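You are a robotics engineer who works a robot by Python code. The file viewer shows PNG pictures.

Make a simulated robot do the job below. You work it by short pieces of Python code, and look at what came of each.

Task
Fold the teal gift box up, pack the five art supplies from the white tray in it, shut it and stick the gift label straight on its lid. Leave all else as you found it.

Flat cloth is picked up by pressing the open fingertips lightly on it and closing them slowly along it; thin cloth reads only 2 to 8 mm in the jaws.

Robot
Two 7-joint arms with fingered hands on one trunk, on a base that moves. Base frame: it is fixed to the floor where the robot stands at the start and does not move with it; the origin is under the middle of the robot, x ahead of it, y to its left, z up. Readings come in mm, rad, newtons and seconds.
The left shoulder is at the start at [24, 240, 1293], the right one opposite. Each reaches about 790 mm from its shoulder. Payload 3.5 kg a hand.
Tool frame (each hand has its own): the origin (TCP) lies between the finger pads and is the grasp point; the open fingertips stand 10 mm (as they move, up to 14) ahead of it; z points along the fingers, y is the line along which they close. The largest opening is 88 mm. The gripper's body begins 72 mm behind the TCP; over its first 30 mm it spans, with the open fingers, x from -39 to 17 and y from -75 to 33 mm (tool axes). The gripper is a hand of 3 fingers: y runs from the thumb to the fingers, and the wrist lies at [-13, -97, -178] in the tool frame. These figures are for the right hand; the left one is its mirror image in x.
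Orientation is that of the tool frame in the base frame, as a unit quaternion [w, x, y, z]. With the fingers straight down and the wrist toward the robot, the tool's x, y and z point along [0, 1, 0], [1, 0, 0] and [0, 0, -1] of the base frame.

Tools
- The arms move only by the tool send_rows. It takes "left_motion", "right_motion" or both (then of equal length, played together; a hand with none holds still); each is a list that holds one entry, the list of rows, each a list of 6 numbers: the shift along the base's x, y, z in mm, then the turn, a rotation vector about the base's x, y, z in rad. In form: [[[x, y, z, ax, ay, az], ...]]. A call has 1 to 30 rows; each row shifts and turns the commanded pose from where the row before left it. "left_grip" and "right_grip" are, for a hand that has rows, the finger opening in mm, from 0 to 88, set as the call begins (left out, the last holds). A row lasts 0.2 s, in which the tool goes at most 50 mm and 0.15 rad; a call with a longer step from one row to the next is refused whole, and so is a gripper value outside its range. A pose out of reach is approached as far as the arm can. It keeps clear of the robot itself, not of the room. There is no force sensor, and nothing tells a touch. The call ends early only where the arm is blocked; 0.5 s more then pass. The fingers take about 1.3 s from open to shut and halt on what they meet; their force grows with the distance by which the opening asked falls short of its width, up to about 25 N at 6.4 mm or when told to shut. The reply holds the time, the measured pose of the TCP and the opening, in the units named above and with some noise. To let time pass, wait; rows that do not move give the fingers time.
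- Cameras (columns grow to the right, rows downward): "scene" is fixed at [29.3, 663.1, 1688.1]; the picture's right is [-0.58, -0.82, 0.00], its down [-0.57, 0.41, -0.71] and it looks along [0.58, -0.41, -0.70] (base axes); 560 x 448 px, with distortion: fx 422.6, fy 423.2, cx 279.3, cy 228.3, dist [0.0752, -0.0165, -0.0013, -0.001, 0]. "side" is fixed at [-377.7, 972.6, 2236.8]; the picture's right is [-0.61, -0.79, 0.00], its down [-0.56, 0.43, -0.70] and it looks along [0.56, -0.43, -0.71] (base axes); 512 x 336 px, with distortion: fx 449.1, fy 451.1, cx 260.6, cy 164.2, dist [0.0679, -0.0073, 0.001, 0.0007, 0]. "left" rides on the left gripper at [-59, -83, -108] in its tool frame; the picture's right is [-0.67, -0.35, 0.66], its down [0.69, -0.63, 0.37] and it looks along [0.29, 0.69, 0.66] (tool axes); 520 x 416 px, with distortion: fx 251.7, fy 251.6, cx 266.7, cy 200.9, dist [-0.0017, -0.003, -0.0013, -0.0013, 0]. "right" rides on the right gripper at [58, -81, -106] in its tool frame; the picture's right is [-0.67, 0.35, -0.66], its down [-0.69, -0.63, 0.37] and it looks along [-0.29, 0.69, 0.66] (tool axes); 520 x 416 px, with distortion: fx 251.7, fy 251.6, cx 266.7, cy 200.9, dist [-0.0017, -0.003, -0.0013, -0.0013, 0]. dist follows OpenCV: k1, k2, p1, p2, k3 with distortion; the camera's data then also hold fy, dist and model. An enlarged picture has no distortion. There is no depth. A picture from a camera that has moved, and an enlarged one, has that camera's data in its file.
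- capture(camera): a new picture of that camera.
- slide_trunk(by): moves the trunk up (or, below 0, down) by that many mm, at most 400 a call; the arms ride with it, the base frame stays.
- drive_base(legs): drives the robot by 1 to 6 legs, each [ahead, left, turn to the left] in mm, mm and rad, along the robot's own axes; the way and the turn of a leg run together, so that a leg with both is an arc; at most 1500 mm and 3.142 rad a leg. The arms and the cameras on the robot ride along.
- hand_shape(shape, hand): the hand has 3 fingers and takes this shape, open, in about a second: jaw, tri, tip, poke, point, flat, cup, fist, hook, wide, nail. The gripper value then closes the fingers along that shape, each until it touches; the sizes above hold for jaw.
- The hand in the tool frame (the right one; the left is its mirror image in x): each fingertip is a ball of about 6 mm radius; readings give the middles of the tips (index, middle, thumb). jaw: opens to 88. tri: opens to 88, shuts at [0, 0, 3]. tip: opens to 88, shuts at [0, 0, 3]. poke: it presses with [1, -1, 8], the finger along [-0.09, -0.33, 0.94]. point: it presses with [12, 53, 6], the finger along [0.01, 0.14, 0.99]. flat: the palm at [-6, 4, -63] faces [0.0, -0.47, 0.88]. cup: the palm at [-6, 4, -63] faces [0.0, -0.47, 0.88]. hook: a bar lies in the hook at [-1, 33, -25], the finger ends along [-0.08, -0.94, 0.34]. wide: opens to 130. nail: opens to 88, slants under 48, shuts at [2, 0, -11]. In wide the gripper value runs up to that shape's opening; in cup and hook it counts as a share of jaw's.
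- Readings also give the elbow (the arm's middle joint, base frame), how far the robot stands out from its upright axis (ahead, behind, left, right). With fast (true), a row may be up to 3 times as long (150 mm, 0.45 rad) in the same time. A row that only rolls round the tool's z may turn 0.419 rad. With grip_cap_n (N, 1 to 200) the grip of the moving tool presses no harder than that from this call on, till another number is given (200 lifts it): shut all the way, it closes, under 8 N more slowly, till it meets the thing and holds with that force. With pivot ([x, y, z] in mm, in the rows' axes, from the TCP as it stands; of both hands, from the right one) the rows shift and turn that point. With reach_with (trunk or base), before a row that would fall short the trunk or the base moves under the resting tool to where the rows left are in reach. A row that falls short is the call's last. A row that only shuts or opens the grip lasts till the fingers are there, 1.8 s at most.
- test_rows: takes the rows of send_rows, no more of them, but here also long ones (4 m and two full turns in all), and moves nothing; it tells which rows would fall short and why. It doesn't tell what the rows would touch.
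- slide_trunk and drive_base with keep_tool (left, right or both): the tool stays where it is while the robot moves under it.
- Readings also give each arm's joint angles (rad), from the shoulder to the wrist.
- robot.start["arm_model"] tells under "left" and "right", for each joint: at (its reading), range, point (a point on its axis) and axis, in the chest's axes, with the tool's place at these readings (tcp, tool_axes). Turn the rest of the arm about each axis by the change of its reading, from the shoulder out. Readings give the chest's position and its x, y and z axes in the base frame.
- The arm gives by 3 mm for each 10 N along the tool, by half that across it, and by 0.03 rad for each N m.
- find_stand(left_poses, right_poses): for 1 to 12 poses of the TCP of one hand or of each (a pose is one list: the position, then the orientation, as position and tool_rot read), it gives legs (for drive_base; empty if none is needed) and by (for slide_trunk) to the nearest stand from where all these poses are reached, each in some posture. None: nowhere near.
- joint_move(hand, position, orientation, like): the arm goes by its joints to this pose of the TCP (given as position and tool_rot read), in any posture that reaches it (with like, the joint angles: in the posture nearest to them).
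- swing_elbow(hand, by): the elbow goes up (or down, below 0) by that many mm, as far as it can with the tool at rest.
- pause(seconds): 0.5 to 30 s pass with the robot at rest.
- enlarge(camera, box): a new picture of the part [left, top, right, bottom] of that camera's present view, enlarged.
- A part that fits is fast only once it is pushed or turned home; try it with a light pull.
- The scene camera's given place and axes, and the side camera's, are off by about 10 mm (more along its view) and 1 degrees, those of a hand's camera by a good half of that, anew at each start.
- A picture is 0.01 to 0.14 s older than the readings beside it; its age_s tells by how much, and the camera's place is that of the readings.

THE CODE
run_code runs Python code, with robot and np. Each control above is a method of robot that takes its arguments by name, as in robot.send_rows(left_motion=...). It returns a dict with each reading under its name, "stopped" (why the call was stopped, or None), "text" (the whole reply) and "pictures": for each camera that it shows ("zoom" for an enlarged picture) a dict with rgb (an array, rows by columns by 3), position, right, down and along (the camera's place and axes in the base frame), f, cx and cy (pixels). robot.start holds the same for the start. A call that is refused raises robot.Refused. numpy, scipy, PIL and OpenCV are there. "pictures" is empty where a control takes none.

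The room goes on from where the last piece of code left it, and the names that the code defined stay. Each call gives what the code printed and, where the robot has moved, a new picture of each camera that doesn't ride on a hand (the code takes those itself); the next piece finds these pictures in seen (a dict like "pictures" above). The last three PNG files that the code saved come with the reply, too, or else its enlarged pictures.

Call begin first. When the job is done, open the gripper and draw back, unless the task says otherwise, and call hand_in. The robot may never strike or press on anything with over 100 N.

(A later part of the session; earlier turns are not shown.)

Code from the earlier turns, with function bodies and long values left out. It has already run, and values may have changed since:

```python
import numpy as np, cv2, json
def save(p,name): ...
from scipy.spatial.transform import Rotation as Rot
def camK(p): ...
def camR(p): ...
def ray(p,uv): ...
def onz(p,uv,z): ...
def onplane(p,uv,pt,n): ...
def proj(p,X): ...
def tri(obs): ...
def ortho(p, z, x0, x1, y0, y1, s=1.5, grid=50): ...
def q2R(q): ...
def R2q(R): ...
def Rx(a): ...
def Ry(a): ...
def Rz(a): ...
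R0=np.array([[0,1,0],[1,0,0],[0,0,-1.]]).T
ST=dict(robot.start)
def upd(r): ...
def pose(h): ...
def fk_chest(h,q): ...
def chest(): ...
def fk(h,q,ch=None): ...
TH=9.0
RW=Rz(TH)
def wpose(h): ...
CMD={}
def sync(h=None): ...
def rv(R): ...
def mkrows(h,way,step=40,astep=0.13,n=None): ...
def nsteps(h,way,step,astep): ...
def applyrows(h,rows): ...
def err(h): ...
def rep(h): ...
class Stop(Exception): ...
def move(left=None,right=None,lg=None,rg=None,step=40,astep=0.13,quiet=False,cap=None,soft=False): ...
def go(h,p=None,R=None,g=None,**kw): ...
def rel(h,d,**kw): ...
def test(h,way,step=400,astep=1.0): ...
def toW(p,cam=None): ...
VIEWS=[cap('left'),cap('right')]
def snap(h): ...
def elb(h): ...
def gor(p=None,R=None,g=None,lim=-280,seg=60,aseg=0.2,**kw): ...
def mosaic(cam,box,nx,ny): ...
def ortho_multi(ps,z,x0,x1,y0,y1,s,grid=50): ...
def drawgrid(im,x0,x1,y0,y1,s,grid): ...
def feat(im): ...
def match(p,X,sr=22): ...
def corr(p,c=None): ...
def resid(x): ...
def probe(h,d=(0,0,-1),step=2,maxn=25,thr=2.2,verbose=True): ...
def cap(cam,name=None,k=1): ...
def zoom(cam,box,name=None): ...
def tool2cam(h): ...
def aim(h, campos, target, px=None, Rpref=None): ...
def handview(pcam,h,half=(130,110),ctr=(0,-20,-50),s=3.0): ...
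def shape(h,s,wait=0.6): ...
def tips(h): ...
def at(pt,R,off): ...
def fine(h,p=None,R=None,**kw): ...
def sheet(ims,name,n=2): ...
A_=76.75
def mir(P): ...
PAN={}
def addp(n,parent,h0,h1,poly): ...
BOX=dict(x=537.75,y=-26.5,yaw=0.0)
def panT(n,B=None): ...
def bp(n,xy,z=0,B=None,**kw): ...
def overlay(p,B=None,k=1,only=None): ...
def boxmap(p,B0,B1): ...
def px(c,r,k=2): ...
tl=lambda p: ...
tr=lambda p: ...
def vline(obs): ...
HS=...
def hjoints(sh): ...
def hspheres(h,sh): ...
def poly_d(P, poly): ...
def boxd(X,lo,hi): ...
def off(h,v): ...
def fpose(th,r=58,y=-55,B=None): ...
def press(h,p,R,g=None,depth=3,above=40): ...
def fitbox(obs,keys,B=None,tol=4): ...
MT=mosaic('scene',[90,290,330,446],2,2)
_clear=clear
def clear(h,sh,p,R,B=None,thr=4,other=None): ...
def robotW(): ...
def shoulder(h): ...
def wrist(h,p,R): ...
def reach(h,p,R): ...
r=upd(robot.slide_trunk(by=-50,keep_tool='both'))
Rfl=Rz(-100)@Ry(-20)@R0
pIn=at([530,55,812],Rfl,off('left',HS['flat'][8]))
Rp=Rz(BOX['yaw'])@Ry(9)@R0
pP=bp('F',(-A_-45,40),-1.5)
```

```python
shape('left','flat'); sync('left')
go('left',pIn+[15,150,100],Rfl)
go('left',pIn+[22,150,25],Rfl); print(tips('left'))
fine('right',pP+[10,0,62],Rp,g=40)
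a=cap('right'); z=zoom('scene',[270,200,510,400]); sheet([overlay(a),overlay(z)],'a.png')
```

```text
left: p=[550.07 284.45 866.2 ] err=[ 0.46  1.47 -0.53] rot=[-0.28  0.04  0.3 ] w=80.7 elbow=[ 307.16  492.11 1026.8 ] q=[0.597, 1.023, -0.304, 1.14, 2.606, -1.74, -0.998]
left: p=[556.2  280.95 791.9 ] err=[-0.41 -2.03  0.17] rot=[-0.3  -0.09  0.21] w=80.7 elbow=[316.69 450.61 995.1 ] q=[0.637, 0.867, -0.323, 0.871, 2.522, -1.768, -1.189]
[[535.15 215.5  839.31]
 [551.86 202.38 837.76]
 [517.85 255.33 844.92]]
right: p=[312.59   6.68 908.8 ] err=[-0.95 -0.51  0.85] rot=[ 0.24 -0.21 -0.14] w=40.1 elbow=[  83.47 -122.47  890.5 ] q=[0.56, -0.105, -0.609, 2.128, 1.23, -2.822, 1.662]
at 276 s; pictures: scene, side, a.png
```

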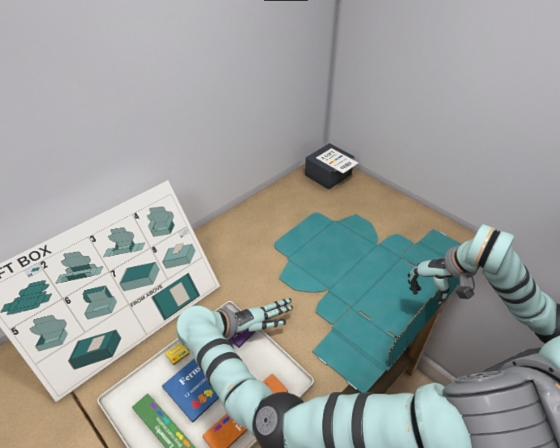

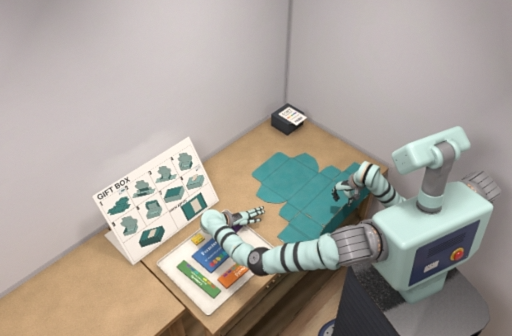

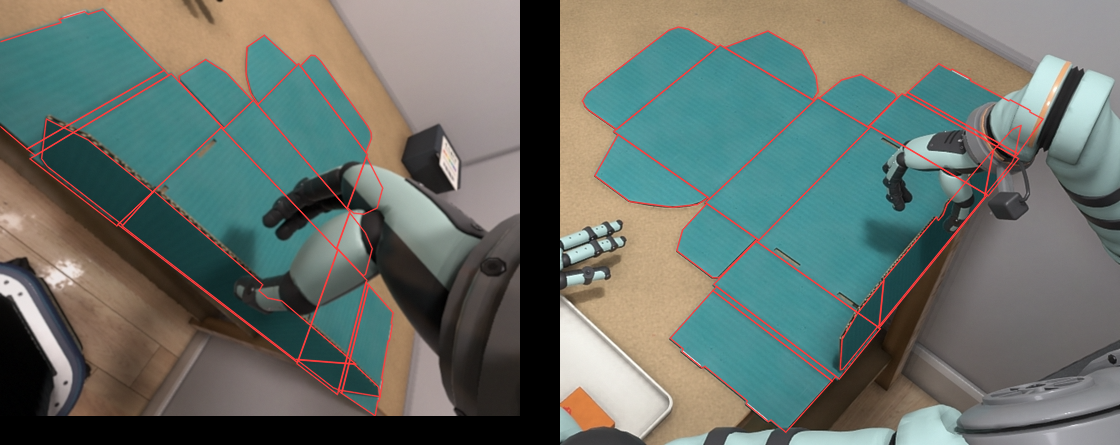

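```python
go('right',pP,Rp,step=15)
go('right',g=0,cap=12); print(ST['right_fingertips'])
gor(pP+[10,0,50],Ry(5)@Rp,step=10,seg=25)
gor(pP+[25,0,110],Ry(14)@Rp,step=10,seg=25)
z=zoom('scene',[250,180,510,390]); zs=zoom('side',[230,130,400,260]); cl=cap('left'); save(overlay(z,k=2),'a.png'); sheet([zs,cl],'b.png')
```

```text
right: p=[303.84   5.74 842.9 ] err=[ 0.29 -1.46 -3.05] rot=[-0.22  0.3  -0.11] w=40.1 elbow=[  96.35 -227.78  911.5 ] q=[0.691, 0.258, -0.909, 2.089, 1.098, -2.272, 1.682]
right: p=[304.23   5.68 842.4 ] err=[ 0.69 -1.52 -3.55] rot=[-0.15  0.22 -0.27] w=1.0 elbow=[  96.35 -227.78  911.5 ] q=[0.689, 0.26, -0.909, 2.087, 1.094, -2.265, 1.679]
[[2.9, 0.8, 3.1], [-9.1, 3.1, 2.2], [-0.5, -9.0, 1.9]]
right: p=[317.94   9.78 894.8 ] err=[ 4.4   2.59 -1.15] rot=[-0.28 -0.12  0.03] w=0.0 elbow=[ 145.3  -231.99  954.2 ] q=[0.897, 0.257, -0.857, 2.058, 1.517, -2.506, 1.944]
right: p=[330.54   9.41 955.6 ] err=[ 1.99  2.21 -0.35] rot=[ 0.14  0.15 -0.08] w=0.0 elbow=[ 200.36 -251.24 1050.5 ] q=[1.244, 0.372, -0.895, 1.922, 1.934, -2.407, 2.058]
at 286 s; pictures: scene, side, a.png, b.png
```

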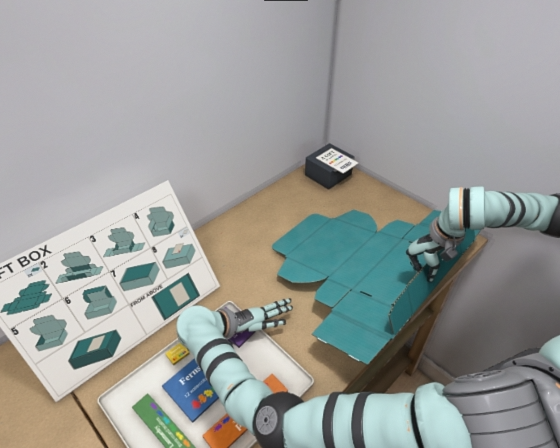

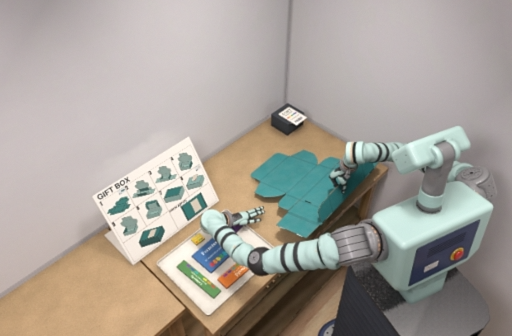

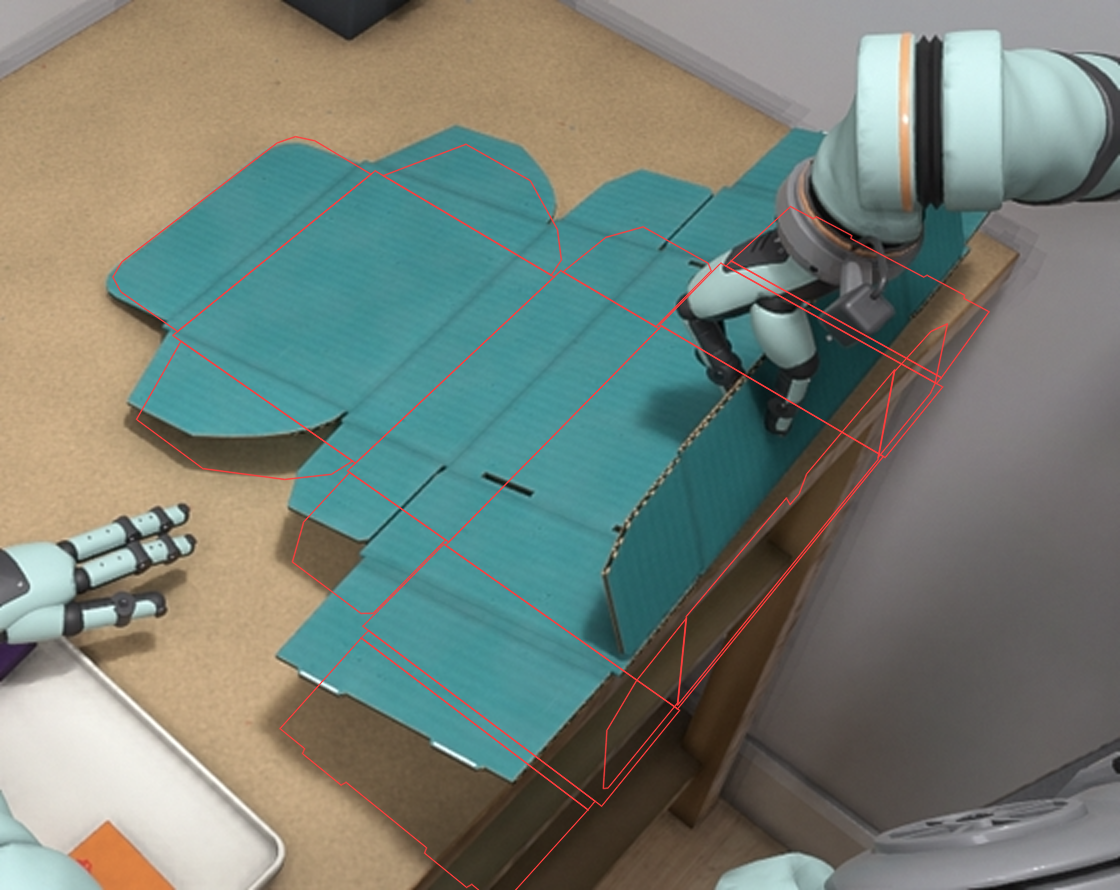

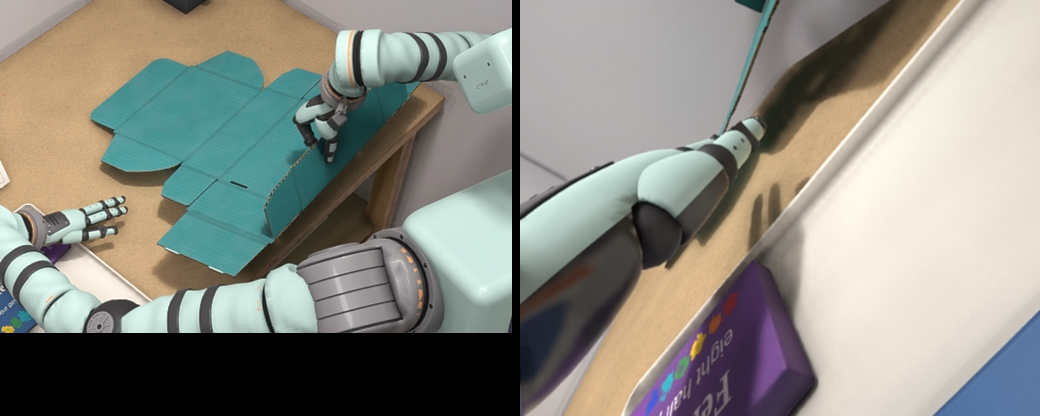

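```python
BOXflat=dict(BOX)
fitbox([(z,'iL',(71,270),px(277,656)),(z,'iL',(-71,270),px(513,779)),(z,'dL',(271,170.3),px(128,402)),(z,'dR',(271,-170.3),px(456,125)),(z,'eBL',(134,184.7),px(289,507)),(z,'eBR',(134,-184.7),px(641,169)),(z,'T',(352,100),px(107,288))],['x','y','z','yaw','pitch','roll','B'],B=dict(BOX,z=880,pitch=14))
save(overlay(z,k=2),'a.png')
print(bp('B',(150,112)),bp('eBL',(134,184)),bp('dL',(216,170)),bp('T',(370,0)))
for u,v in((530,55),(520,55),(510,55),(520,30)):
  for Rr in (Rfl,Rz(-100)@Ry(-24)@R0):
    p=at([u,v,813],Rr,off('left',HS['flat'][8])); print(u,v,[clear('left','flat',p+[15*k/100,k,0],Rr) for k in (0,50,100)])
```

```text
{'x': 385.8, 'y': -26.1, 'z': 893.9, 'yaw': 4.0, 'pitch': 18.7, 'roll': 1.0, 'B': 6.4} resid [-0.1  0.9  0.5 -0.1 -0.8 -1.6 -0.3 -0.9 -0.8 -0.4 -0.1  0.6  1.7  1.6]
[522.38  95.56 855.58] [502.16 166.35 860.18] [582.99 157.81 842.48] [744.02  -1.62 806.86]
530 55 [{'palm-dL': -3.6, 'md1-dL': -0.1, 'ixTip-table': 3.9, 'cam-tray': 10.3}, {'ixTip-table': 3.9, 'cam-tray': 1.7}, {'ixTip-table': 3.9, 'thMeta-tray': -1.6}]
530 55 [{'palm-dL': 1.7, 'ixTip-table': 3.2, 'cam-tray': -2.9}, {'ixTip-table': 3.2, 'cam-tray': -12.3}, {'ixTip-table': 3.2, 'cam-tray': -12.3}]
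520 55 [{'palm-eBL': 3.0, 'palm-dL': 2.0, 'ixTip-table': 3.9, 'cam-tray': 10.3}, {'ixTip-table': 3.9, 'cam-tray': 1.7}, {'ixTip-table': 3.9, 'thMeta-tray': -1.6}]
520 55 [{'ixTip-table': 3.2, 'cam-tray': -2.9}, {'ixTip-table': 3.2, 'cam-tray': -12.3}, {'ixTip-table': 3.2, 'cam-tray': -12.3}]
510 55 [{'palm-eBL': 2.5, 'ixTip-table': 3.9, 'cam-tray': 10.3}, {'ixTip-table': 3.9, 'cam-tray': 1.7}, {'ixTip-table': 3.9, 'thMeta-tray': -1.6}]
510 55 [{'ixTip-table': 3.2, 'cam-tray': -2.9}, {'ixTip-table': 3.2, 'cam-tray': -12.3}, {'ixTip-table': 3.2, 'cam-tray': -12.3}]
520 30 [{'palm-eBL': 1.5, 'palm-dL': -5.4, 'md1-dL': 1.9, 'ixTip-table': 3.9}, {'ixTip-table': 3.9, 'cam-tray': 1.7}, {'ixTip-table': 3.9, 'cam-tray': 1.7}]
520 30 [{'palm-dL': 1.5, 'ixTip-table': 3.2}, {'ixTip-table': 3.2, 'cam-tray': -12.3}, {'ixTip-table': 3.2, 'cam-tray': -12.3}]
at 286 s; pictures: a.png
```

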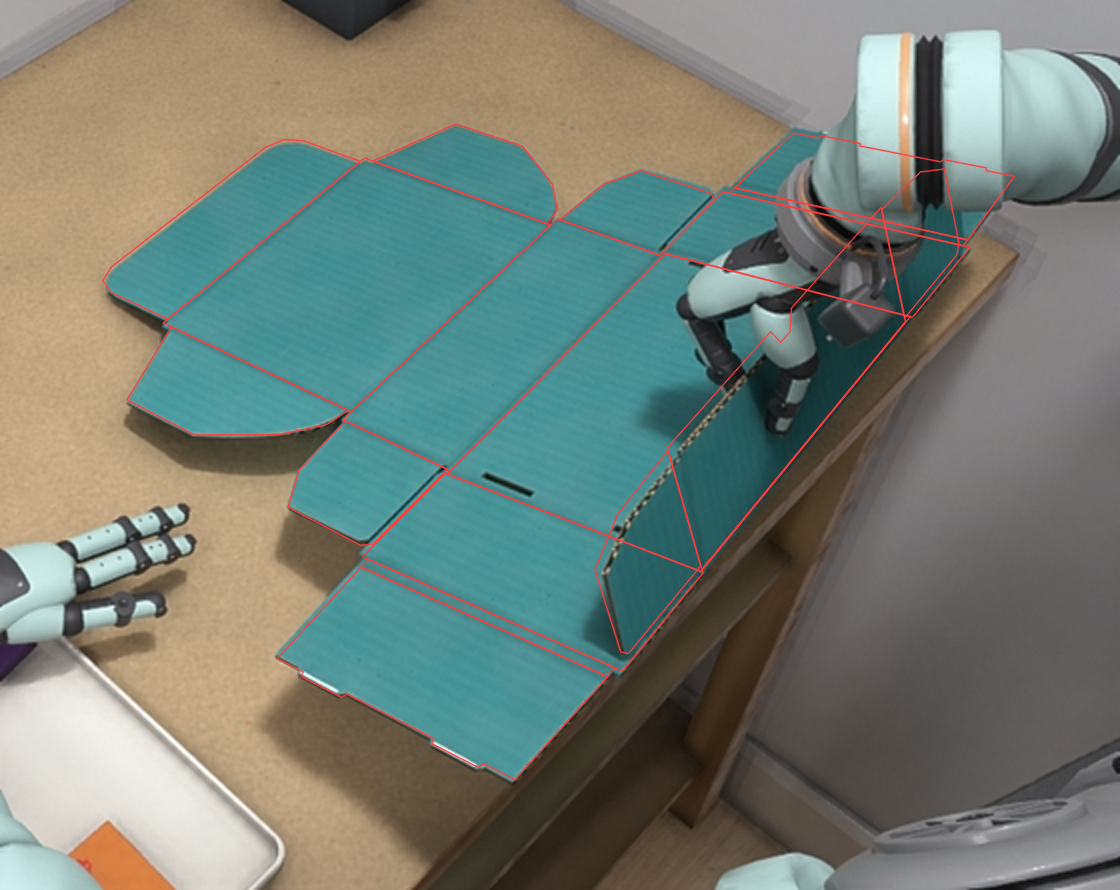

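```python
def pathclear(h,sh,way,B=None,thr=4,n=8,other=None,start=None):
    p0,Ra=start or CMD[h];out={}
    for p1,Rb in way:
        w=rv(Rb@Ra.T)
        for t in np.linspace(0,1,n+1)[1:]:
            for k,v in clear(h,sh,p0+(np.array(p1)-p0)*t,Rot.from_rotvec(w*t).as_matrix()@Ra,B,thr,other).items(): out[k]=min(v,out.get(k,99))
        p0,Ra=np.array(p1,float),Rb
    return out
gor(pP+[27,0,128],Ry(15)@Rp,step=10)
Bh=dict(BOX,z=BOX['z']+15,pitch=21)
pIn=at([528,60,814],Rfl,off('left',HS['flat'][8]))
way=[(pIn+[8,70,12],Rfl),(pIn,Rfl)]
print(pathclear('left','flat',way,Bh))
move(left=way,step=12); print(tips('left'))
z=zoom('scene',[250,180,510,390]); save(z,'a.png'); cap('left','b.png');
```

```text
right: p=[332.78   8.85 972.7 ] err=[ 2.23  1.65 -1.25] rot=[-0.32  0.17 -0.13] w=0.0 elbow=[ 210.64 -254.79 1074.2 ] q=[1.316, 0.389, -0.902, 1.897, 2.012, -2.4, 2.075]
{'cam-tray': 5.9, 'palm-dL': 3.6}
left: p=[534.4  137.59 767.2 ] err=[ 1.79 -0.39 -1.53] rot=[-0.17  0.    0.19] w=80.7 elbow=[312.4  401.78 961.9 ] q=[0.66, 0.665, -0.407, 1.065, 2.229, -1.447, -1.096]
[[513.41  72.04 814.5 ]
 [530.12  58.93 812.88]
 [496.14 111.87 820.22]]
at 290 s; pictures: scene, side, a.png, b.png
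```

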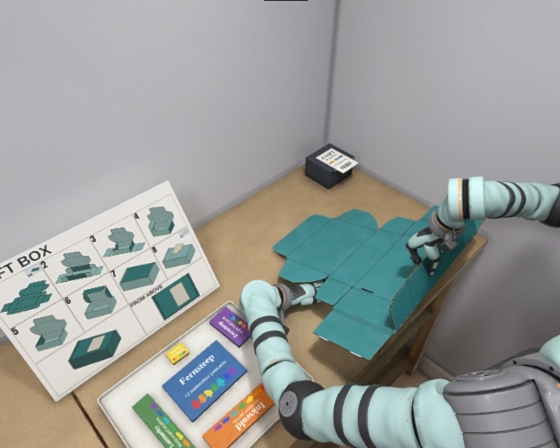

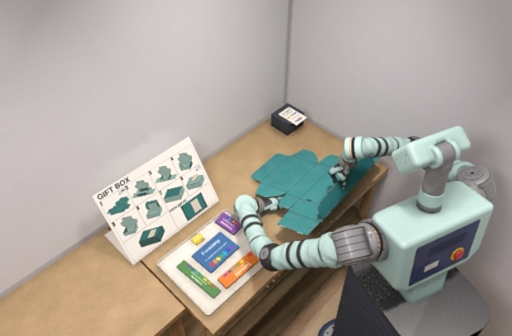

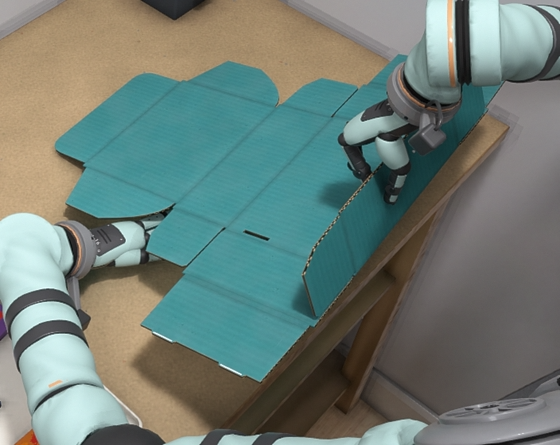

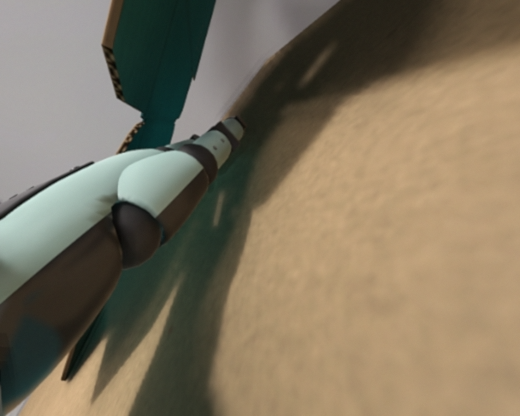

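```python
def pdist(h,sh,p,R,B,names):
    C,r,nm=hspheres(h,sh);X=C@R.T+p;out={}
    for n in names:
        T=panT(n,B);Lc=(X-T[:3,3])@T[:3,:3];d2=poly_d(Lc[:,:2],PAN[n]['poly'][:,:2])
        # signed: hand is meant to be on the outer (negative) side
        dz=-(Lc[:,2]+3); d=np.where(d2>0,np.hypot(d2,np.maximum(abs(Lc[:,2]+1.5)-1.5,0)),dz)-r
        i=d.argmin(); out[n]=(round(float(d[i]),1),nm[i],Lc[i,:2].round(0).tolist())
    return out
B0=dict(BOXflat)
for u in (528,560,580):
    p=at([u,55,814],Rfl,off('left',HS['flat'][8]))
    for th in (20,30,40):
        print(u,th,reach('left',p,Rfl),pdist('left','flat',p,Rfl,dict(B0,B=th),['B','lid','eBL','dL','iL']))
```

```text
528 20 536 {'B': (1.2, 'ix2', [149.0, 116.0]), 'lid': (-3.0, 'md2', [166.0, 104.0]), 'eBL': (-9.9, 'th1', [135.0, 147.0]), 'dL': (-12.1, 'md1', [179.0, 144.0]), 'iL': (54.3, 'cam', [131.0, 288.0])}
528 30 536 {'B': (13.0, 'ix2', [146.0, 116.0]), 'lid': (11.6, 'md1', [167.0, 113.0]), 'eBL': (-0.6, 'thTip', [127.0, 131.0]), 'dL': (5.3, 'md1', [179.0, 148.0]), 'iL': (54.3, 'cam', [131.0, 288.0])}
528 40 536 {'B': (17.6, 'thTip', [126.0, 131.0]), 'lid': (26.2, 'md1', [163.0, 113.0]), 'eBL': (8.1, 'thTip', [126.0, 131.0]), 'dL': (19.8, 'palm', [167.0, 164.0]), 'iL': (54.3, 'cam', [131.0, 288.0])}
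560 20 565 {'B': (14.0, 'thTip', [158.0, 130.0]), 'lid': (6.4, 'md1', [199.0, 112.0]), 'eBL': (5.7, 'thTip', [158.0, 130.0]), 'dL': (-8.3, 'palm', [199.0, 162.0]), 'iL': (81.1, 'cam', [163.0, 286.0])}
560 30 565 {'B': (21.9, 'thTip', [155.0, 130.0]), 'lid': (26.4, 'md1', [195.0, 112.0]), 'eBL': (16.3, 'thTip', [155.0, 130.0]), 'dL': (11.0, 'palm', [197.0, 162.0]), 'iL': (81.1, 'cam', [163.0, 286.0])}
560 40 565 {'B': (32.9, 'thTip', [150.0, 130.0]), 'lid': (37.0, 'thTip', [150.0, 130.0]), 'eBL': (28.7, 'thTip', [150.0, 130.0]), 'dL': (30.4, 'thTip', [150.0, 130.0]), 'iL': (81.1, 'cam', [163.0, 286.0])}
580 20 583 {'B': (27.3, 'thTip', [177.0, 129.0]), 'lid': (12.4, 'md1', [218.0, 111.0]), 'eBL': (25.2, 'thTip', [177.0, 129.0]), 'dL': (-3.9, 'palm', [220.0, 169.0]), 'iL': (99.1, 'cam', [183.0, 286.0])}
580 30 583 {'B': (35.1, 'thTip', [172.0, 129.0]), 'lid': (33.8, 'thTip', [172.0, 129.0]), 'eBL': (33.2, 'thTip', [172.0, 129.0]), 'dL': (20.7, 'palm', [214.0, 161.0]), 'iL': (99.1, 'cam', [183.0, 286.0])}
580 40 583 {'B': (46.1, 'thTip', [165.0, 129.0]), 'lid': (47.4, 'thTip', [165.0, 129.0]), 'eBL': (44.3, 'thTip', [165.0, 129.0]), 'dL': (41.5, 'thTip', [165.0, 129.0]), 'iL': (99.1, 'cam', [183.0, 286.0])}
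at 290 s; pictures: none, as the robot has not moved
```

```python
pIn=at([545,55,814],Rfl,off('left',HS['flat'][8])); go('left',pIn,Rfl,step=8)
gor(pP+[14,0,60],Ry(3)@Rp,step=10,seg=35)
gor(pP+[2,0,20],Ry(-7)@Rp,step=10,seg=25)
gor(pP+[-5,0,-2],Ry(-11)@Rp,step=6,seg=25)
z=zoom('scene',[250,170,510,390]); save(overlay(z,dict(B0,pitch=-12,z=812),k=2),'a.png'); cap('left','b.png');
```

```text
left: p=[550.98 130.41 768.2 ] err=[ 1.37 -2.57 -0.53] rot=[-0.17  0.    0.19] w=80.7 elbow=[323.23 378.09 970.9 ] q=[0.733, 0.63, -0.407, 0.937, 2.241, -1.484, -1.131]
right: p=[318.48   8.08 906.7 ] err=[0.94 0.88 0.75] rot=[-0.37  0.41 -0.06] w=0.2 elbow=[ 161.14 -254.04  989.8 ] q=[1.023, 0.347, -0.937, 2.08, 1.539, -2.377, 1.99]
right: p=[306.12   8.62 865.1 ] err=[ 0.57  1.42 -0.85] rot=[-0.29 -0.    0.04] w=0.3 elbow=[ 117.66 -256.26  946.1 ] q=[0.836, 0.374, -1.051, 2.189, 1.065, -2.187, 1.836]
right: p=[299.13   6.69 841.6 ] err=[ 0.58 -0.51 -2.35] rot=[-0.09  0.5   0.04] w=0.2 elbow=[ 103.58 -267.8   940.1 ] q=[0.789, 0.414, -1.133, 2.203, 0.871, -2.059, 1.798]
at 297 s; pictures: scene, side, a.png, b.png
```

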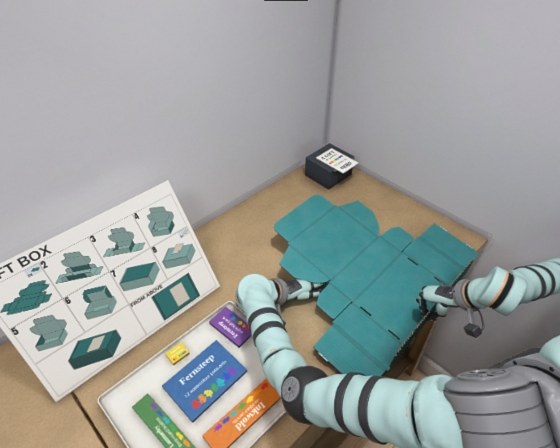

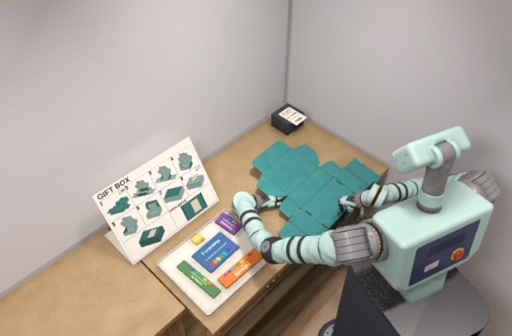

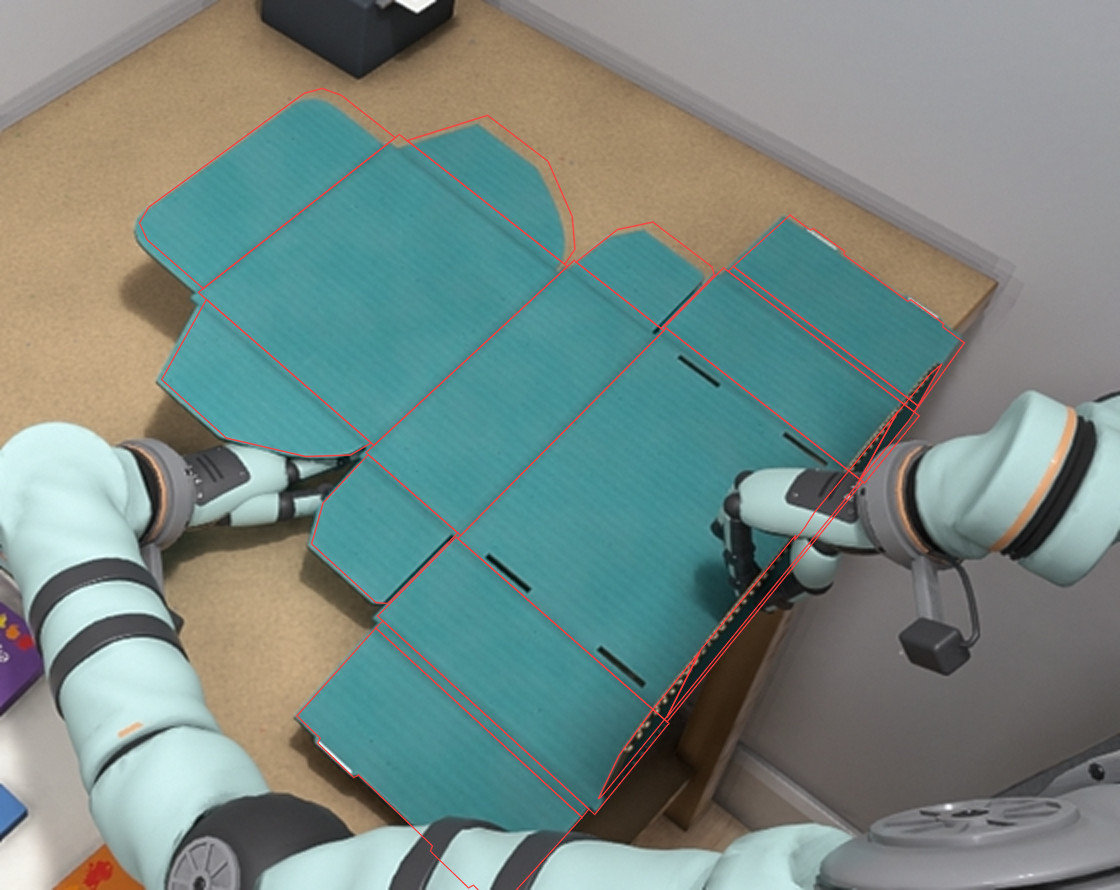

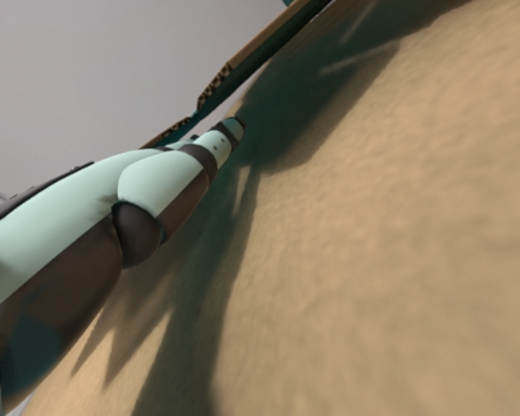

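```python
go('right',g=45,cap=200)
gor(CMD['right'][0]+[0,0,70],Rz(15)@R0,step=15)
Rh=Rz(55)@R0; ph=bp('base',(10,35),B=B0)+[0,0,9]
Bt=dict(B0,pitch=-12,z=812)
way=[(ph+[-20,0,95],Rz(35)@R0),(ph+[0,0,70],Rh),(ph+[0,0,28],Rh)]
print(pathclear('right',70,way,Bt))
gor(*way[0],g=70); fine('right',*way[1]); go('right',*way[2])
go('right',ph-[0,0,3.5],Rh,step=4); print(tips('right'))
z=zoom('scene',[250,170,510,390]); save(overlay(z,dict(B0,B=24),k=2),'a.png'); cap('left','b.png');
```

```text
right: p=[299.01   6.61 841.6 ] err=[ 0.47 -0.59 -2.35] rot=[-0.09  0.5   0.04] w=43.6 elbow=[ 103.58 -267.8   940.1 ] q=[0.789, 0.414, -1.131, 2.203, 0.873, -2.059, 1.798]
right: p=[298.61   7.88 912.9 ] err=[ 0.06  0.69 -1.05] rot=[-0.23 -0.26 -0.17] w=43.9 elbow=[ 135.56 -278.74  977.  ] q=[0.923, 0.449, -0.974, 2.307, 1.216, -2.126, 1.679]
{}
elbow out [ 135.57 -285.12  981.  ]
-> [ 104.84 -234.29  921.9 ]
right: p=[362.88   7.12 905.5 ] err=[-0.52  1.3  -1.5 ] rot=[-0.1   0.06  0.1 ] w=69.3 elbow=[ 122.09 -238.54  938.3 ] q=[0.796, 0.283, -0.682, 2.011, 1.23, -1.895, 0.848]
right: p=[385.08   6.03 881.3 ] err=[ 1.68  0.22 -0.7 ] rot=[-0.47  0.07  0.12] w=69.3 elbow=[ 128.13 -237.47  947.2 ] q=[0.831, 0.279, -0.651, 1.794, 1.398, -1.724, 0.326]
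right: p=[383.1    6.95 840.6 ] err=[-0.3   1.14  0.6 ] rot=[ 0.26  0.02 -0.02] w=69.3 elbow=[ 109.05 -232.02  929.4 ] q=[0.75, 0.265, -0.67, 1.74, 1.309, -1.614, 0.206]
right: p=[384.02   5.7  814.  ] err=[ 0.62 -0.12  5.5 ] rot=[ 0.66 -0.51 -0.13] w=70.0 elbow=[  94.96 -228.27  915.5 ] q=[0.693, 0.246, -0.667, 1.695, 1.248, -1.543, 0.106]
[[402.82  41.8  810.78]
 [416.64  34.51 811.92]
 [360.59 -29.01 811.39]]
at 311 s; pictures: scene, side, a.png, b.png
```

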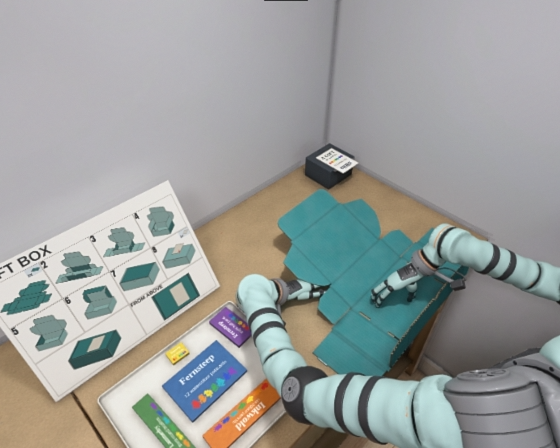

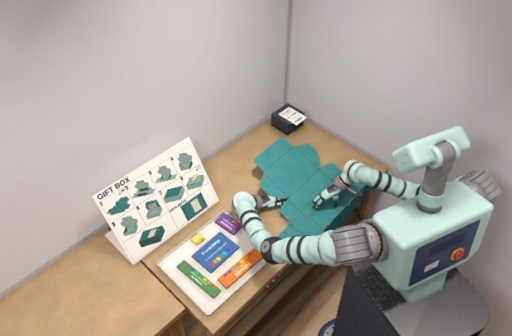

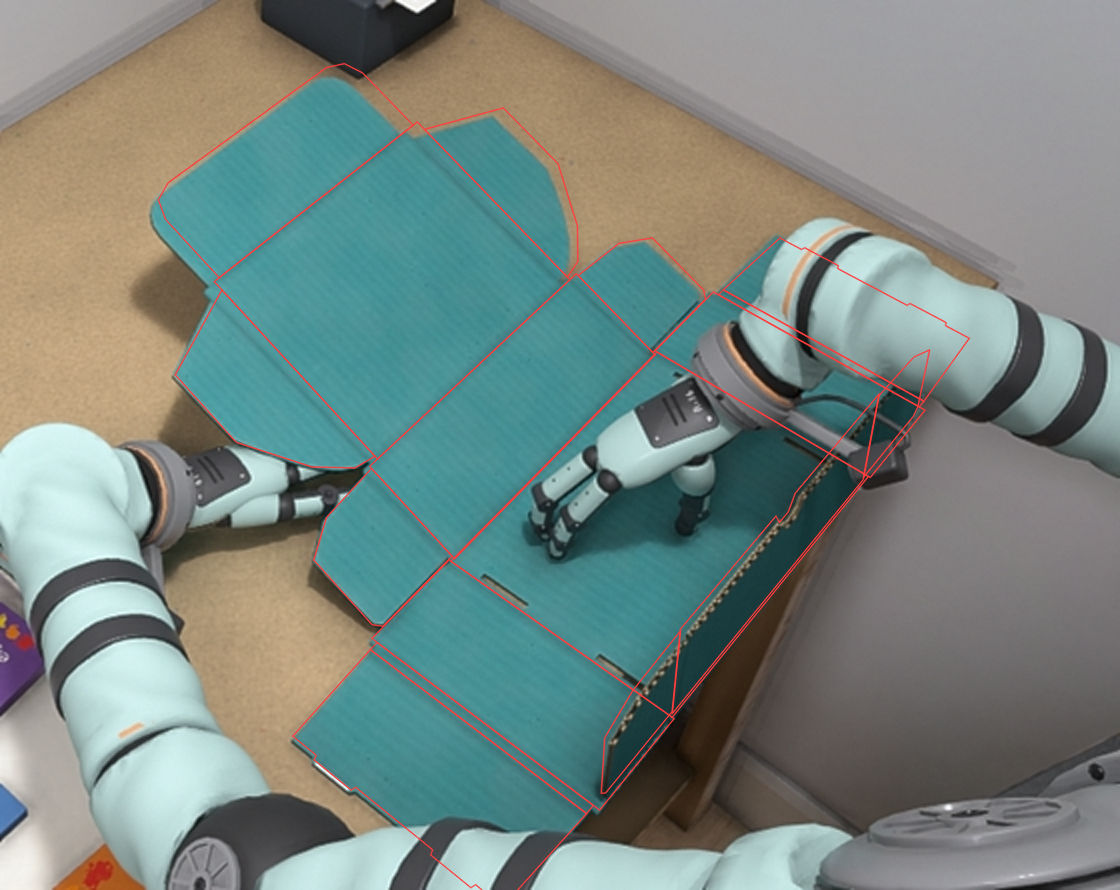

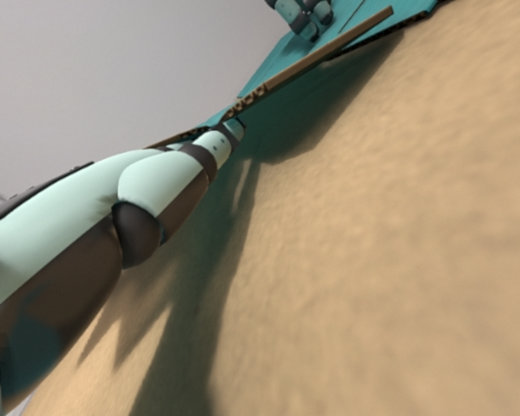

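```python
BOX=dict(B0,F=95,B=21)
fitbox([(z,'iL',(71,270),px(293,740)),(z,'base',(40.5,108.7),px(504,590)),(z,'dL',(271,170.3),px(174,377)),(z,'dR',(271,-170.3),px(492,115)),(z,'eBL',(134,184.7),px(313,562)),(z,'iR',(71,-270),px(777,237)),(z,'T',(352,100),px(151,217)),(z,'eFL',(-147,159),px(611,745))],['x','y','yaw','B','lid','F'])
def solve_contact(h,sh,R,tipi,panel,xy,B,names,tol=0):
    # put tip tipi over (xy) of the panel, then shift along the normal till the nearest part just touches
    p=at(bp(panel,xy,-9,B=B),R,off(h,hjoints(sh)[tipi])); n=panT(panel,B)[:3,2]
    for k in range(6):
        d=min(v[0] for v in pdist(h,sh,p,R,B,names).values()); p=p+n*(d-tol)
    return p
def bpose(th,lid=0):
    r=np.interp(th,[25,45,70,90,125],[90,80,68,64,62]); y=np.interp(th,[25,45,70,90],[130,95,75,70])
    R=Rz(np.interp(th,[25,60,100],[-100,-104,-104]))@Ry(np.interp(th,[25,60,100],[-20,-16,-8]))@R0
    B=dict(BOX,B=th,lid=lid); return solve_contact('left','flat',R,2,'B',(A_+r,y),B,['B','lid']),R,B
for th in (25,35,45,55,70,85,100,115,127):
    p,R,B=bpose(th); print(th,p,reach('left',p,R),pdist('left','flat',p,R,B,['B','lid','eBL','dL']),{k:v for k,v in clear('left','flat',p,R,B).items() if k.split('-')[1] not in('B','lid','eBL','dL')},{k:v for k,v in clear('right',70,*wpose('right'),B,thr=8).items() if k.split('-')[1] not in('base','table')})
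```

```text
{'x': 373.7, 'y': -18.1, 'yaw': 2.0, 'B': 32.0, 'lid': -10.2, 'F': 92.0} resid [ -7.9   3.3  -4.5   4.9  -3.4   1.1   5.3  -1.7  -3.3   2.1  -0.5   5.3   3.5   3.7  10.8 -15.8]
Traceback (most recent call last):
  File "code54", line 3, in <module>
    fitbox([(z,'iL',(71,270),px(293,740)),(z,'base',(40.5,108.7),px(504,590)),(z,'dL',(271,170.3),px(174,377)),(z,'dR',(271,-170.3),px(492,115)),(z,'eBL',(134,184.7),px(313,562)),(z,'iR',(71,-270),px(777,237)),(z,'T',(352,100),px(151,217)),(z,'eFL',(-147,159),px(611,745))],['x','y','yaw','B','lid','F'])
    ~~~~~~^^^^^^^^^^^^^^^^^^^^^^^^^^^^^^^^^^^^^^^^^^^^^^^^^^^^^^^^^^^^^^^^^^^^^^^^^^^^^^^^^^^^^^^^^^^^^^^^^^^^^^^^^^^^^^^^^^^^^^^^^^^^^^^^^^^^^^^^^^^^^^^^^^^^^^^^^^^^^^^^^^^^^^^^^^^^^^^^^^^^^^^^^^^^^^^^^^^^^^^^^^^^^^^^^^^^^^^^^^^^^^^^^^^^^^^^^^^^^^^^^^^^^^^^^^^^^^^^^^^^^^^^^^^^^^^^^^^^^^^^^^^^^^^^^^^^^^
  File "code42", line 9, in fitbox
    if abs(s.fun).max()>tol: raise Stop('bad fit')
                             ^^^^^^^^^^^^^^^^^^^^^
Stop: bad fit
at 311 s; pictures: none, as the robot has not moved
```

```python
BOX=dict(B0,F=95,B=21)
fitbox([(z,'iL',(71,270),px(293,740)),(z,'base',(40.5,108.7),px(504,590)),(z,'dL',(271,170.3),px(174,377)),(z,'dR',(271,-170.3),px(492,115)),(z,'eBL',(134,184.7),px(313,562)),(z,'iR',(71,-270),px(777,237)),(z,'T',(352,100),px(151,217))],['x','y','yaw','B','lid','dL'])
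fitbox([(z,'eFL',(-134,184.7),px(611,745))],['F'],tol=8)
def solve_contact(h,sh,R,tipi,panel,xy,B,names,tol=0):
    p=at(bp(panel,xy,-9,B=B),R,off(h,hjoints(sh)[tipi])); n=panT(panel,B)[:3,2]
    for k in range(6):
        d=min(v[0] for v in pdist(h,sh,p,R,B,names).values()); p=p+n*(d-tol)
    return p
def bpose(th,lid=0):
    r=np.interp(th,[25,45,70,90,125],[90,80,68,64,62]); y=np.interp(th,[25,45,70,90],[130,95,75,70])
    R=Rz(np.interp(th,[25,60,100],[-100,-104,-104]))@Ry(np.interp(th,[25,60,100],[-20,-16,-8]))@R0
    B=dict(BOX,B=th,lid=lid,dL=0); return solve_contact('left','flat',R,2,'B',(A_+r,y),B,['B','lid']),R,B
print(CMD['left'][0])
for th in (25,35,45,55,70,85,100,115,127):
    p,R,B=bpose(th); print(th,p,reach('left',p,R),pdist('left','flat',p,R,B,['B','lid','eBL','dL']),{k:v for k,v in clear('left','flat',p,R,B).items() if k.split('-')[1] not in('B','lid','eBL','dL')},{k:v for k,v in clear('right',70,*wpose('right'),B,thr=8).items() if k.split('-')[1] not in('base','table')})
```

```text
{'x': 376.3, 'y': -28.4, 'yaw': 3.1, 'B': 22.3, 'lid': 1.1, 'dL': 5.0} resid [-0.7 -0.6  0.1 -0.3 -0.8 -0.6  1.2 -2.2 -1.5  0.5 -1.8 -0.4  3.5  4. ]
Traceback (most recent call last):
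  File "code55", line 3, in <module>
    fitbox([(z,'iL',(71,270),px(293,740)),(z,'base',(40.5,108.7),px(504,590)),(z,'dL',(271,170.3),px(174,377)),(z,'dR',(271,-170.3),px(492,115)),(z,'eBL',(134,184.7),px(313,562)),(z,'iR',(71,-270),px(777,237)),(z,'T',(352,100),px(151,217))],['x','y','yaw','B','lid','dL'])
    ~~~~~~^^^^^^^^^^^^^^^^^^^^^^^^^^^^^^^^^^^^^^^^^^^^^^^^^^^^^^^^^^^^^^^^^^^^^^^^^^^^^^^^^^^^^^^^^^^^^^^^^^^^^^^^^^^^^^^^^^^^^^^^^^^^^^^^^^^^^^^^^^^^^^^^^^^^^^^^^^^^^^^^^^^^^^^^^^^^^^^^^^^^^^^^^^^^^^^^^^^^^^^^^^^^^^^^^^^^^^^^^^^^^^^^^^^^^^^^^^^^^^^^^^^^^^^^^^^^^^^^^^^^^^
  File "code42", line 9, in fitbox
    if abs(s.fun).max()>tol: raise Stop('bad fit')
                             ^^^^^^^^^^^^^^^^^^^^^
Stop: bad fit
at 311 s; pictures: none, as the robot has not moved
```

```python
BOX=dict(B0,F=96,x=376.3,y=-28.4,yaw=3.1,B=22.3)
def solve_contact(h,sh,R,tipi,panel,xy,B,names,tol=0):
    p=at(bp(panel,xy,-9,B=B),R,off(h,hjoints(sh)[tipi])); n=panT(panel,B)[:3,2]
    for k in range(6):
        d=min(v[0] for v in pdist(h,sh,p,R,B,names).values()); p=p+n*(d-tol)
    return p
def bpose(th,lid=0):
    r=np.interp(th,[25,45,70,90,125],[90,80,68,64,62]); y=np.interp(th,[25,45,70,90],[130,95,75,70])
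    R=Rz(np.interp(th,[25,60,100],[-100,-104,-104]))@Ry(np.interp(th,[25,60,100],[-20,-16,-8]))@R0
    B=dict(BOX,B=th,lid=lid,dL=0); return solve_contact('left','flat',R,2,'B',(A_+r,y),B,['B','lid']),R,B
print(CMD['left'][0])
for th in (25,35,45,55,70,85,100,115,127):
    p,R,B=bpose(th); print(th,p,reach('left',p,R),pdist('left','flat',p,R,B,['B','lid','eBL','dL']),{k:v for k,v in clear('left','flat',p,R,B).items() if k.split('-')[1] not in('B','lid','eBL','dL')},{k:v for k,v in clear('right',70,*wpose('right'),B,thr=8).items() if k.split('-')[1] not in('base','table')})
```

```text
[549.61 132.98 768.73]
25 [566.23 135.56 788.86] 556 {'B': (17.1, 'thTip', [167.0, 130.0]), 'lid': (-0.0, 'md2', [206.0, 107.0]), 'eBL': (11.8, 'thTip', [167.0, 130.0]), 'dL': (-17.4, 'palm', [209.0, 162.0])} {} {}
35 [554.11 117.56 802.38] 542 {'B': (4.5, 'thTip', [162.0, 112.0]), 'lid': (0.0, 'ix1', [185.0, 108.0]), 'eBL': (6.1, 'thTip', [162.0, 112.0]), 'dL': (-13.2, 'palm', [205.0, 143.0])} {} {}
45 [550.56 100.   801.96] 543 {'B': (1.8, 'thTip', [157.0, 95.0]), 'lid': (-0.0, 'thTip', [157.0, 95.0]), 'eBL': (9.7, 'th1', [164.0, 110.0]), 'dL': (2.0, 'thTip', [160.0, 102.0])} {} {}
55 [539.16  91.48 808.69] 532 {'B': (0.0, 'thTip', [152.0, 87.0]), 'lid': (0.0, 'thTip', [152.0, 87.0]), 'eBL': (10.0, 'th1', [160.0, 105.0]), 'dL': (4.1, 'th1', [159.0, 102.0])} {} {}
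70 [521.66  80.2  814.35] 515 {'B': (-0.0, 'thTip', [145.0, 75.0]), 'lid': (3.2, 'thTip', [145.0, 75.0]), 'eBL': (13.9, 'th1', [157.0, 103.0]), 'dL': (9.9, 'th1', [155.0, 100.0])} {} {}
85 [505.32  77.94 819.14] 496 {'B': (-0.0, 'thTip', [142.0, 71.0]), 'lid': (5.6, 'thTip', [142.0, 71.0]), 'eBL': (17.1, 'th1', [152.0, 99.0]), 'dL': (13.7, 'th1', [150.0, 96.0])} {} {}
100 [489.22  78.1  820.96] 479 {'B': (-0.0, 'thTip', [140.0, 70.0]), 'lid': (7.0, 'thTip', [140.0, 70.0]), 'eBL': (19.8, 'th1', [148.0, 97.0]), 'dL': (17.0, 'th1', [147.0, 94.0])} {} {}
115 [473.23  77.23 817.07] 466 {'B': (0.0, 'thTip', [139.0, 70.0]), 'lid': (7.8, 'thTip', [139.0, 70.0]), 'eBL': (21.0, 'th1', [142.0, 97.0]), 'dL': (19.8, 'th1', [142.0, 94.0])} {} {'md2-B': -0.0, 'md1-B': -1.8, 'palm-lid': -5.7, 'flange-lid': -11.2, 'md1-lid': -2.7, 'wrist-lid': -25.9, 'wrist-T': -25.7, 'wrist-dR': 6.5}
127 [461.57  76.6  811.22] 458 {'B': (0.0, 'thTip', [139.0, 70.0]), 'lid': (8.3, 'thTip', [139.0, 70.0]), 'eBL': (21.2, 'th1', [138.0, 97.0]), 'dL': (21.7, 'th1', [138.0, 91.0])} {} {'ix2-B': 6.5, 'ix1-B': -0.6, 'md2-B': -6.5, 'md1-B': -5.5, 'mdTip-B': 4.2, 'palm-lid': -13.6, 'flange-lid': -32.3, 'thMeta-lid': 3.4, 'ix1-lid': -7.5, 'camarm-lid': 6.2, 'md1-lid': -0.5, 'wrist-lid': -34.5, 'flange-T': 4.8, 'wrist-T': -34.4, 'wrist-dR': 3.2}
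at 311 s; pictures: none, as the robot has not moved
```

```python
for th in (28,35,45,55,70):
    p,R,B=bpose(th); go('left',p,R,step=5,quiet=True); print(th,err('left')[0],ST['left_fingertips'][2],err('right')[0])
z=zoom('scene',[250,150,510,390]); save(overlay(z,dict(BOX,B=70),k=2),'a.png'); sheet([overlay(cap('left'),dict(BOX,B=70)),overlay(cap('right'),dict(BOX,B=70))],'b.png')
```

```text
28 [-0.15 -2.13 -1.85] [-34.9, 46.5, -37.8] [0.65 0.08 5.6 ]
35 [ 0.41 -0.57 -0.38] [-33.7, 47.8, -39.6] [-0.13 -1.02  4.2 ]
45 [ 0.44 -0.16  0.14] [-31.7, 49.0, -39.3] [-0.36  0.13  4.1 ]
55 [ 0.59 -0.7  -0.19] [-32.3, 47.3, -40.0] [-0.41  0.45  4.4 ]
70 [-0.37 -0.47  0.55] [-33.6, 48.7, -39.6] [0.17 0.86 3.8 ]
at 318 s; pictures: scene, side, a.png, b.png
```

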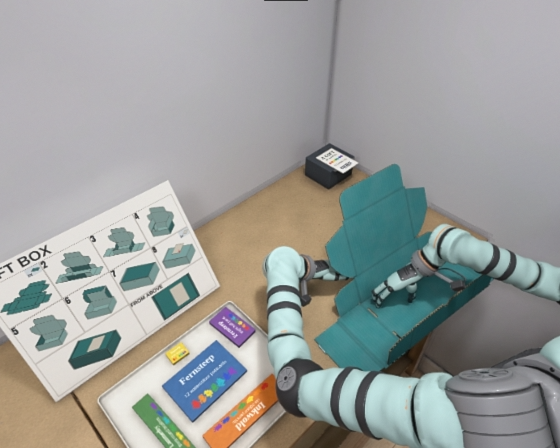

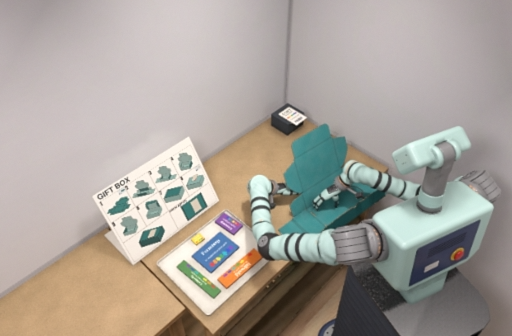

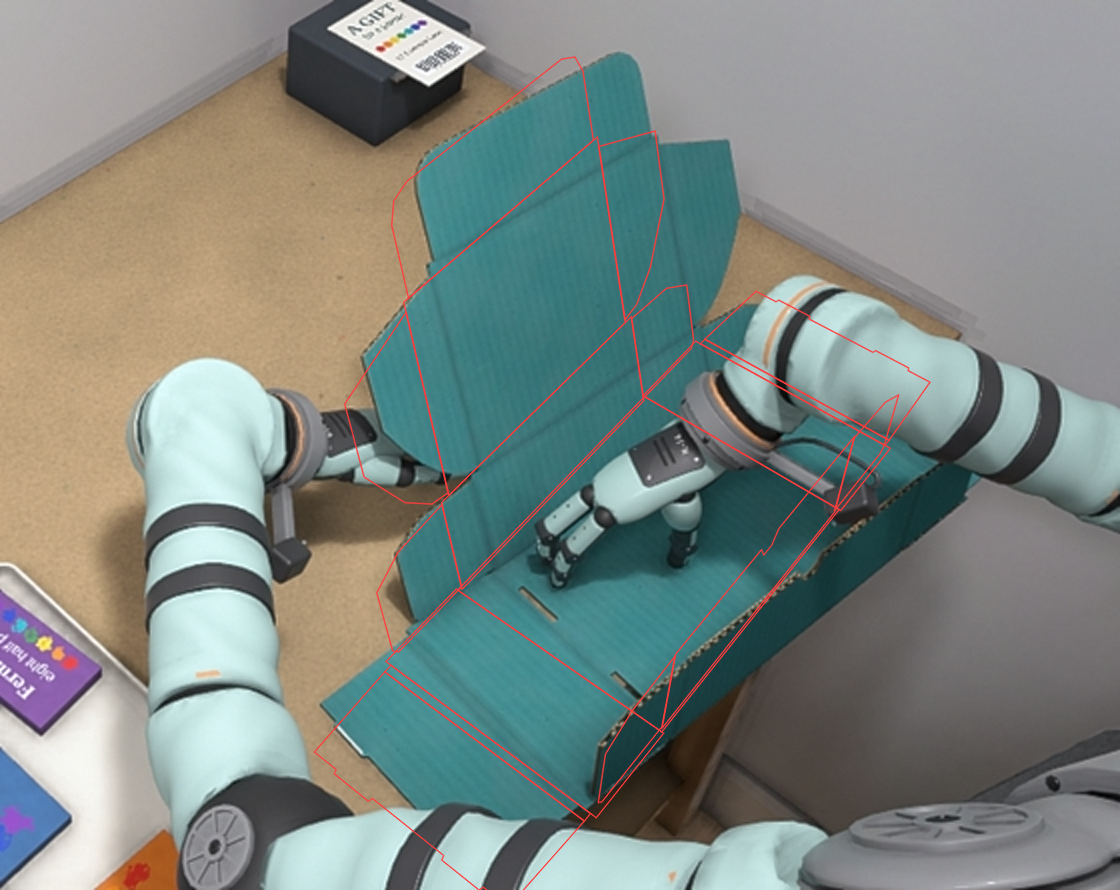

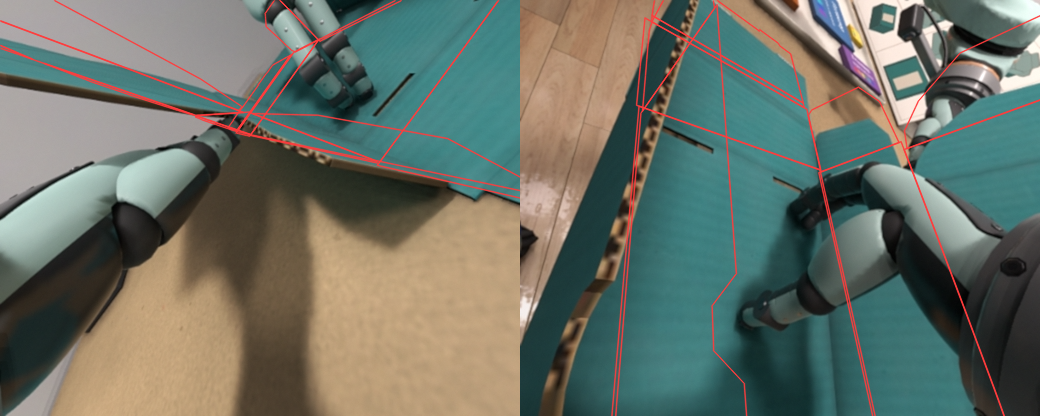

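```python
fitbox([(z,'iL',(71,270),px(321,706)),(z,'base',(40.5,108.7),px(538,604)),(z,'dL',(271,170.3),px(362,357)),(z,'dR',(271,-170.3),px(727,140)),(z,'eBL',(134,184.7),px(395,556)),(z,'eFL',(-134,184.7),px(600,746)),(z,'F',(-151.7,11),px(785,583)),(z,'lid',(301.2,104.7),px(427,264))],['x','y','yaw','B','lid','F'],B=dict(BOX,B=70,yaw=-8),tol=6)
save(overlay(z,k=2),'a.png'); sheet([overlay(cap('left')),overlay(cap('right'))],'b.png')
print(pdist('left','flat',*wpose('left'),BOX,['B','lid','eBL','dL']))
print(clear('right',70,*wpose('right'),BOX,thr=15)); print(bp('iR',(-71,-273)),bp('iR',(71,-273)))
```

```text
{'x': 347.6, 'y': -39.3, 'yaw': -7.3, 'B': 62.8, 'lid': -0.4, 'F': 97.7} resid [-1.1 -0.5  0.1  1.1 -1.8  0.4  0.8  0.7 -0.1  0.5 -2.6  0.3  4.9 -4.8 -0.1  2. ]
{'B': (1.4, 'thTip', [152.0, 108.0]), 'lid': (1.9, 'thTip', [152.0, 108.0]), 'eBL': (2.7, 'thTip', [153.0, 112.0]), 'dL': (1.9, 'thTip', [152.0, 108.0])}
{'ix2-base': 11.8, 'thTip-base': 1.1, 'md2-base': 13.1, 'ixTip-base': 1.3, 'mdTip-base': 0.7, 'mdTip-B': 13.9, 'ix2-table': 14.8, 'thTip-table': 4.1, 'ixTip-table': 4.3, 'mdTip-table': 3.7}
[ 242.49 -301.07  803.  ] [ 383.34 -319.11  803.  ]
at 318 s; pictures: a.png, b.png
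```

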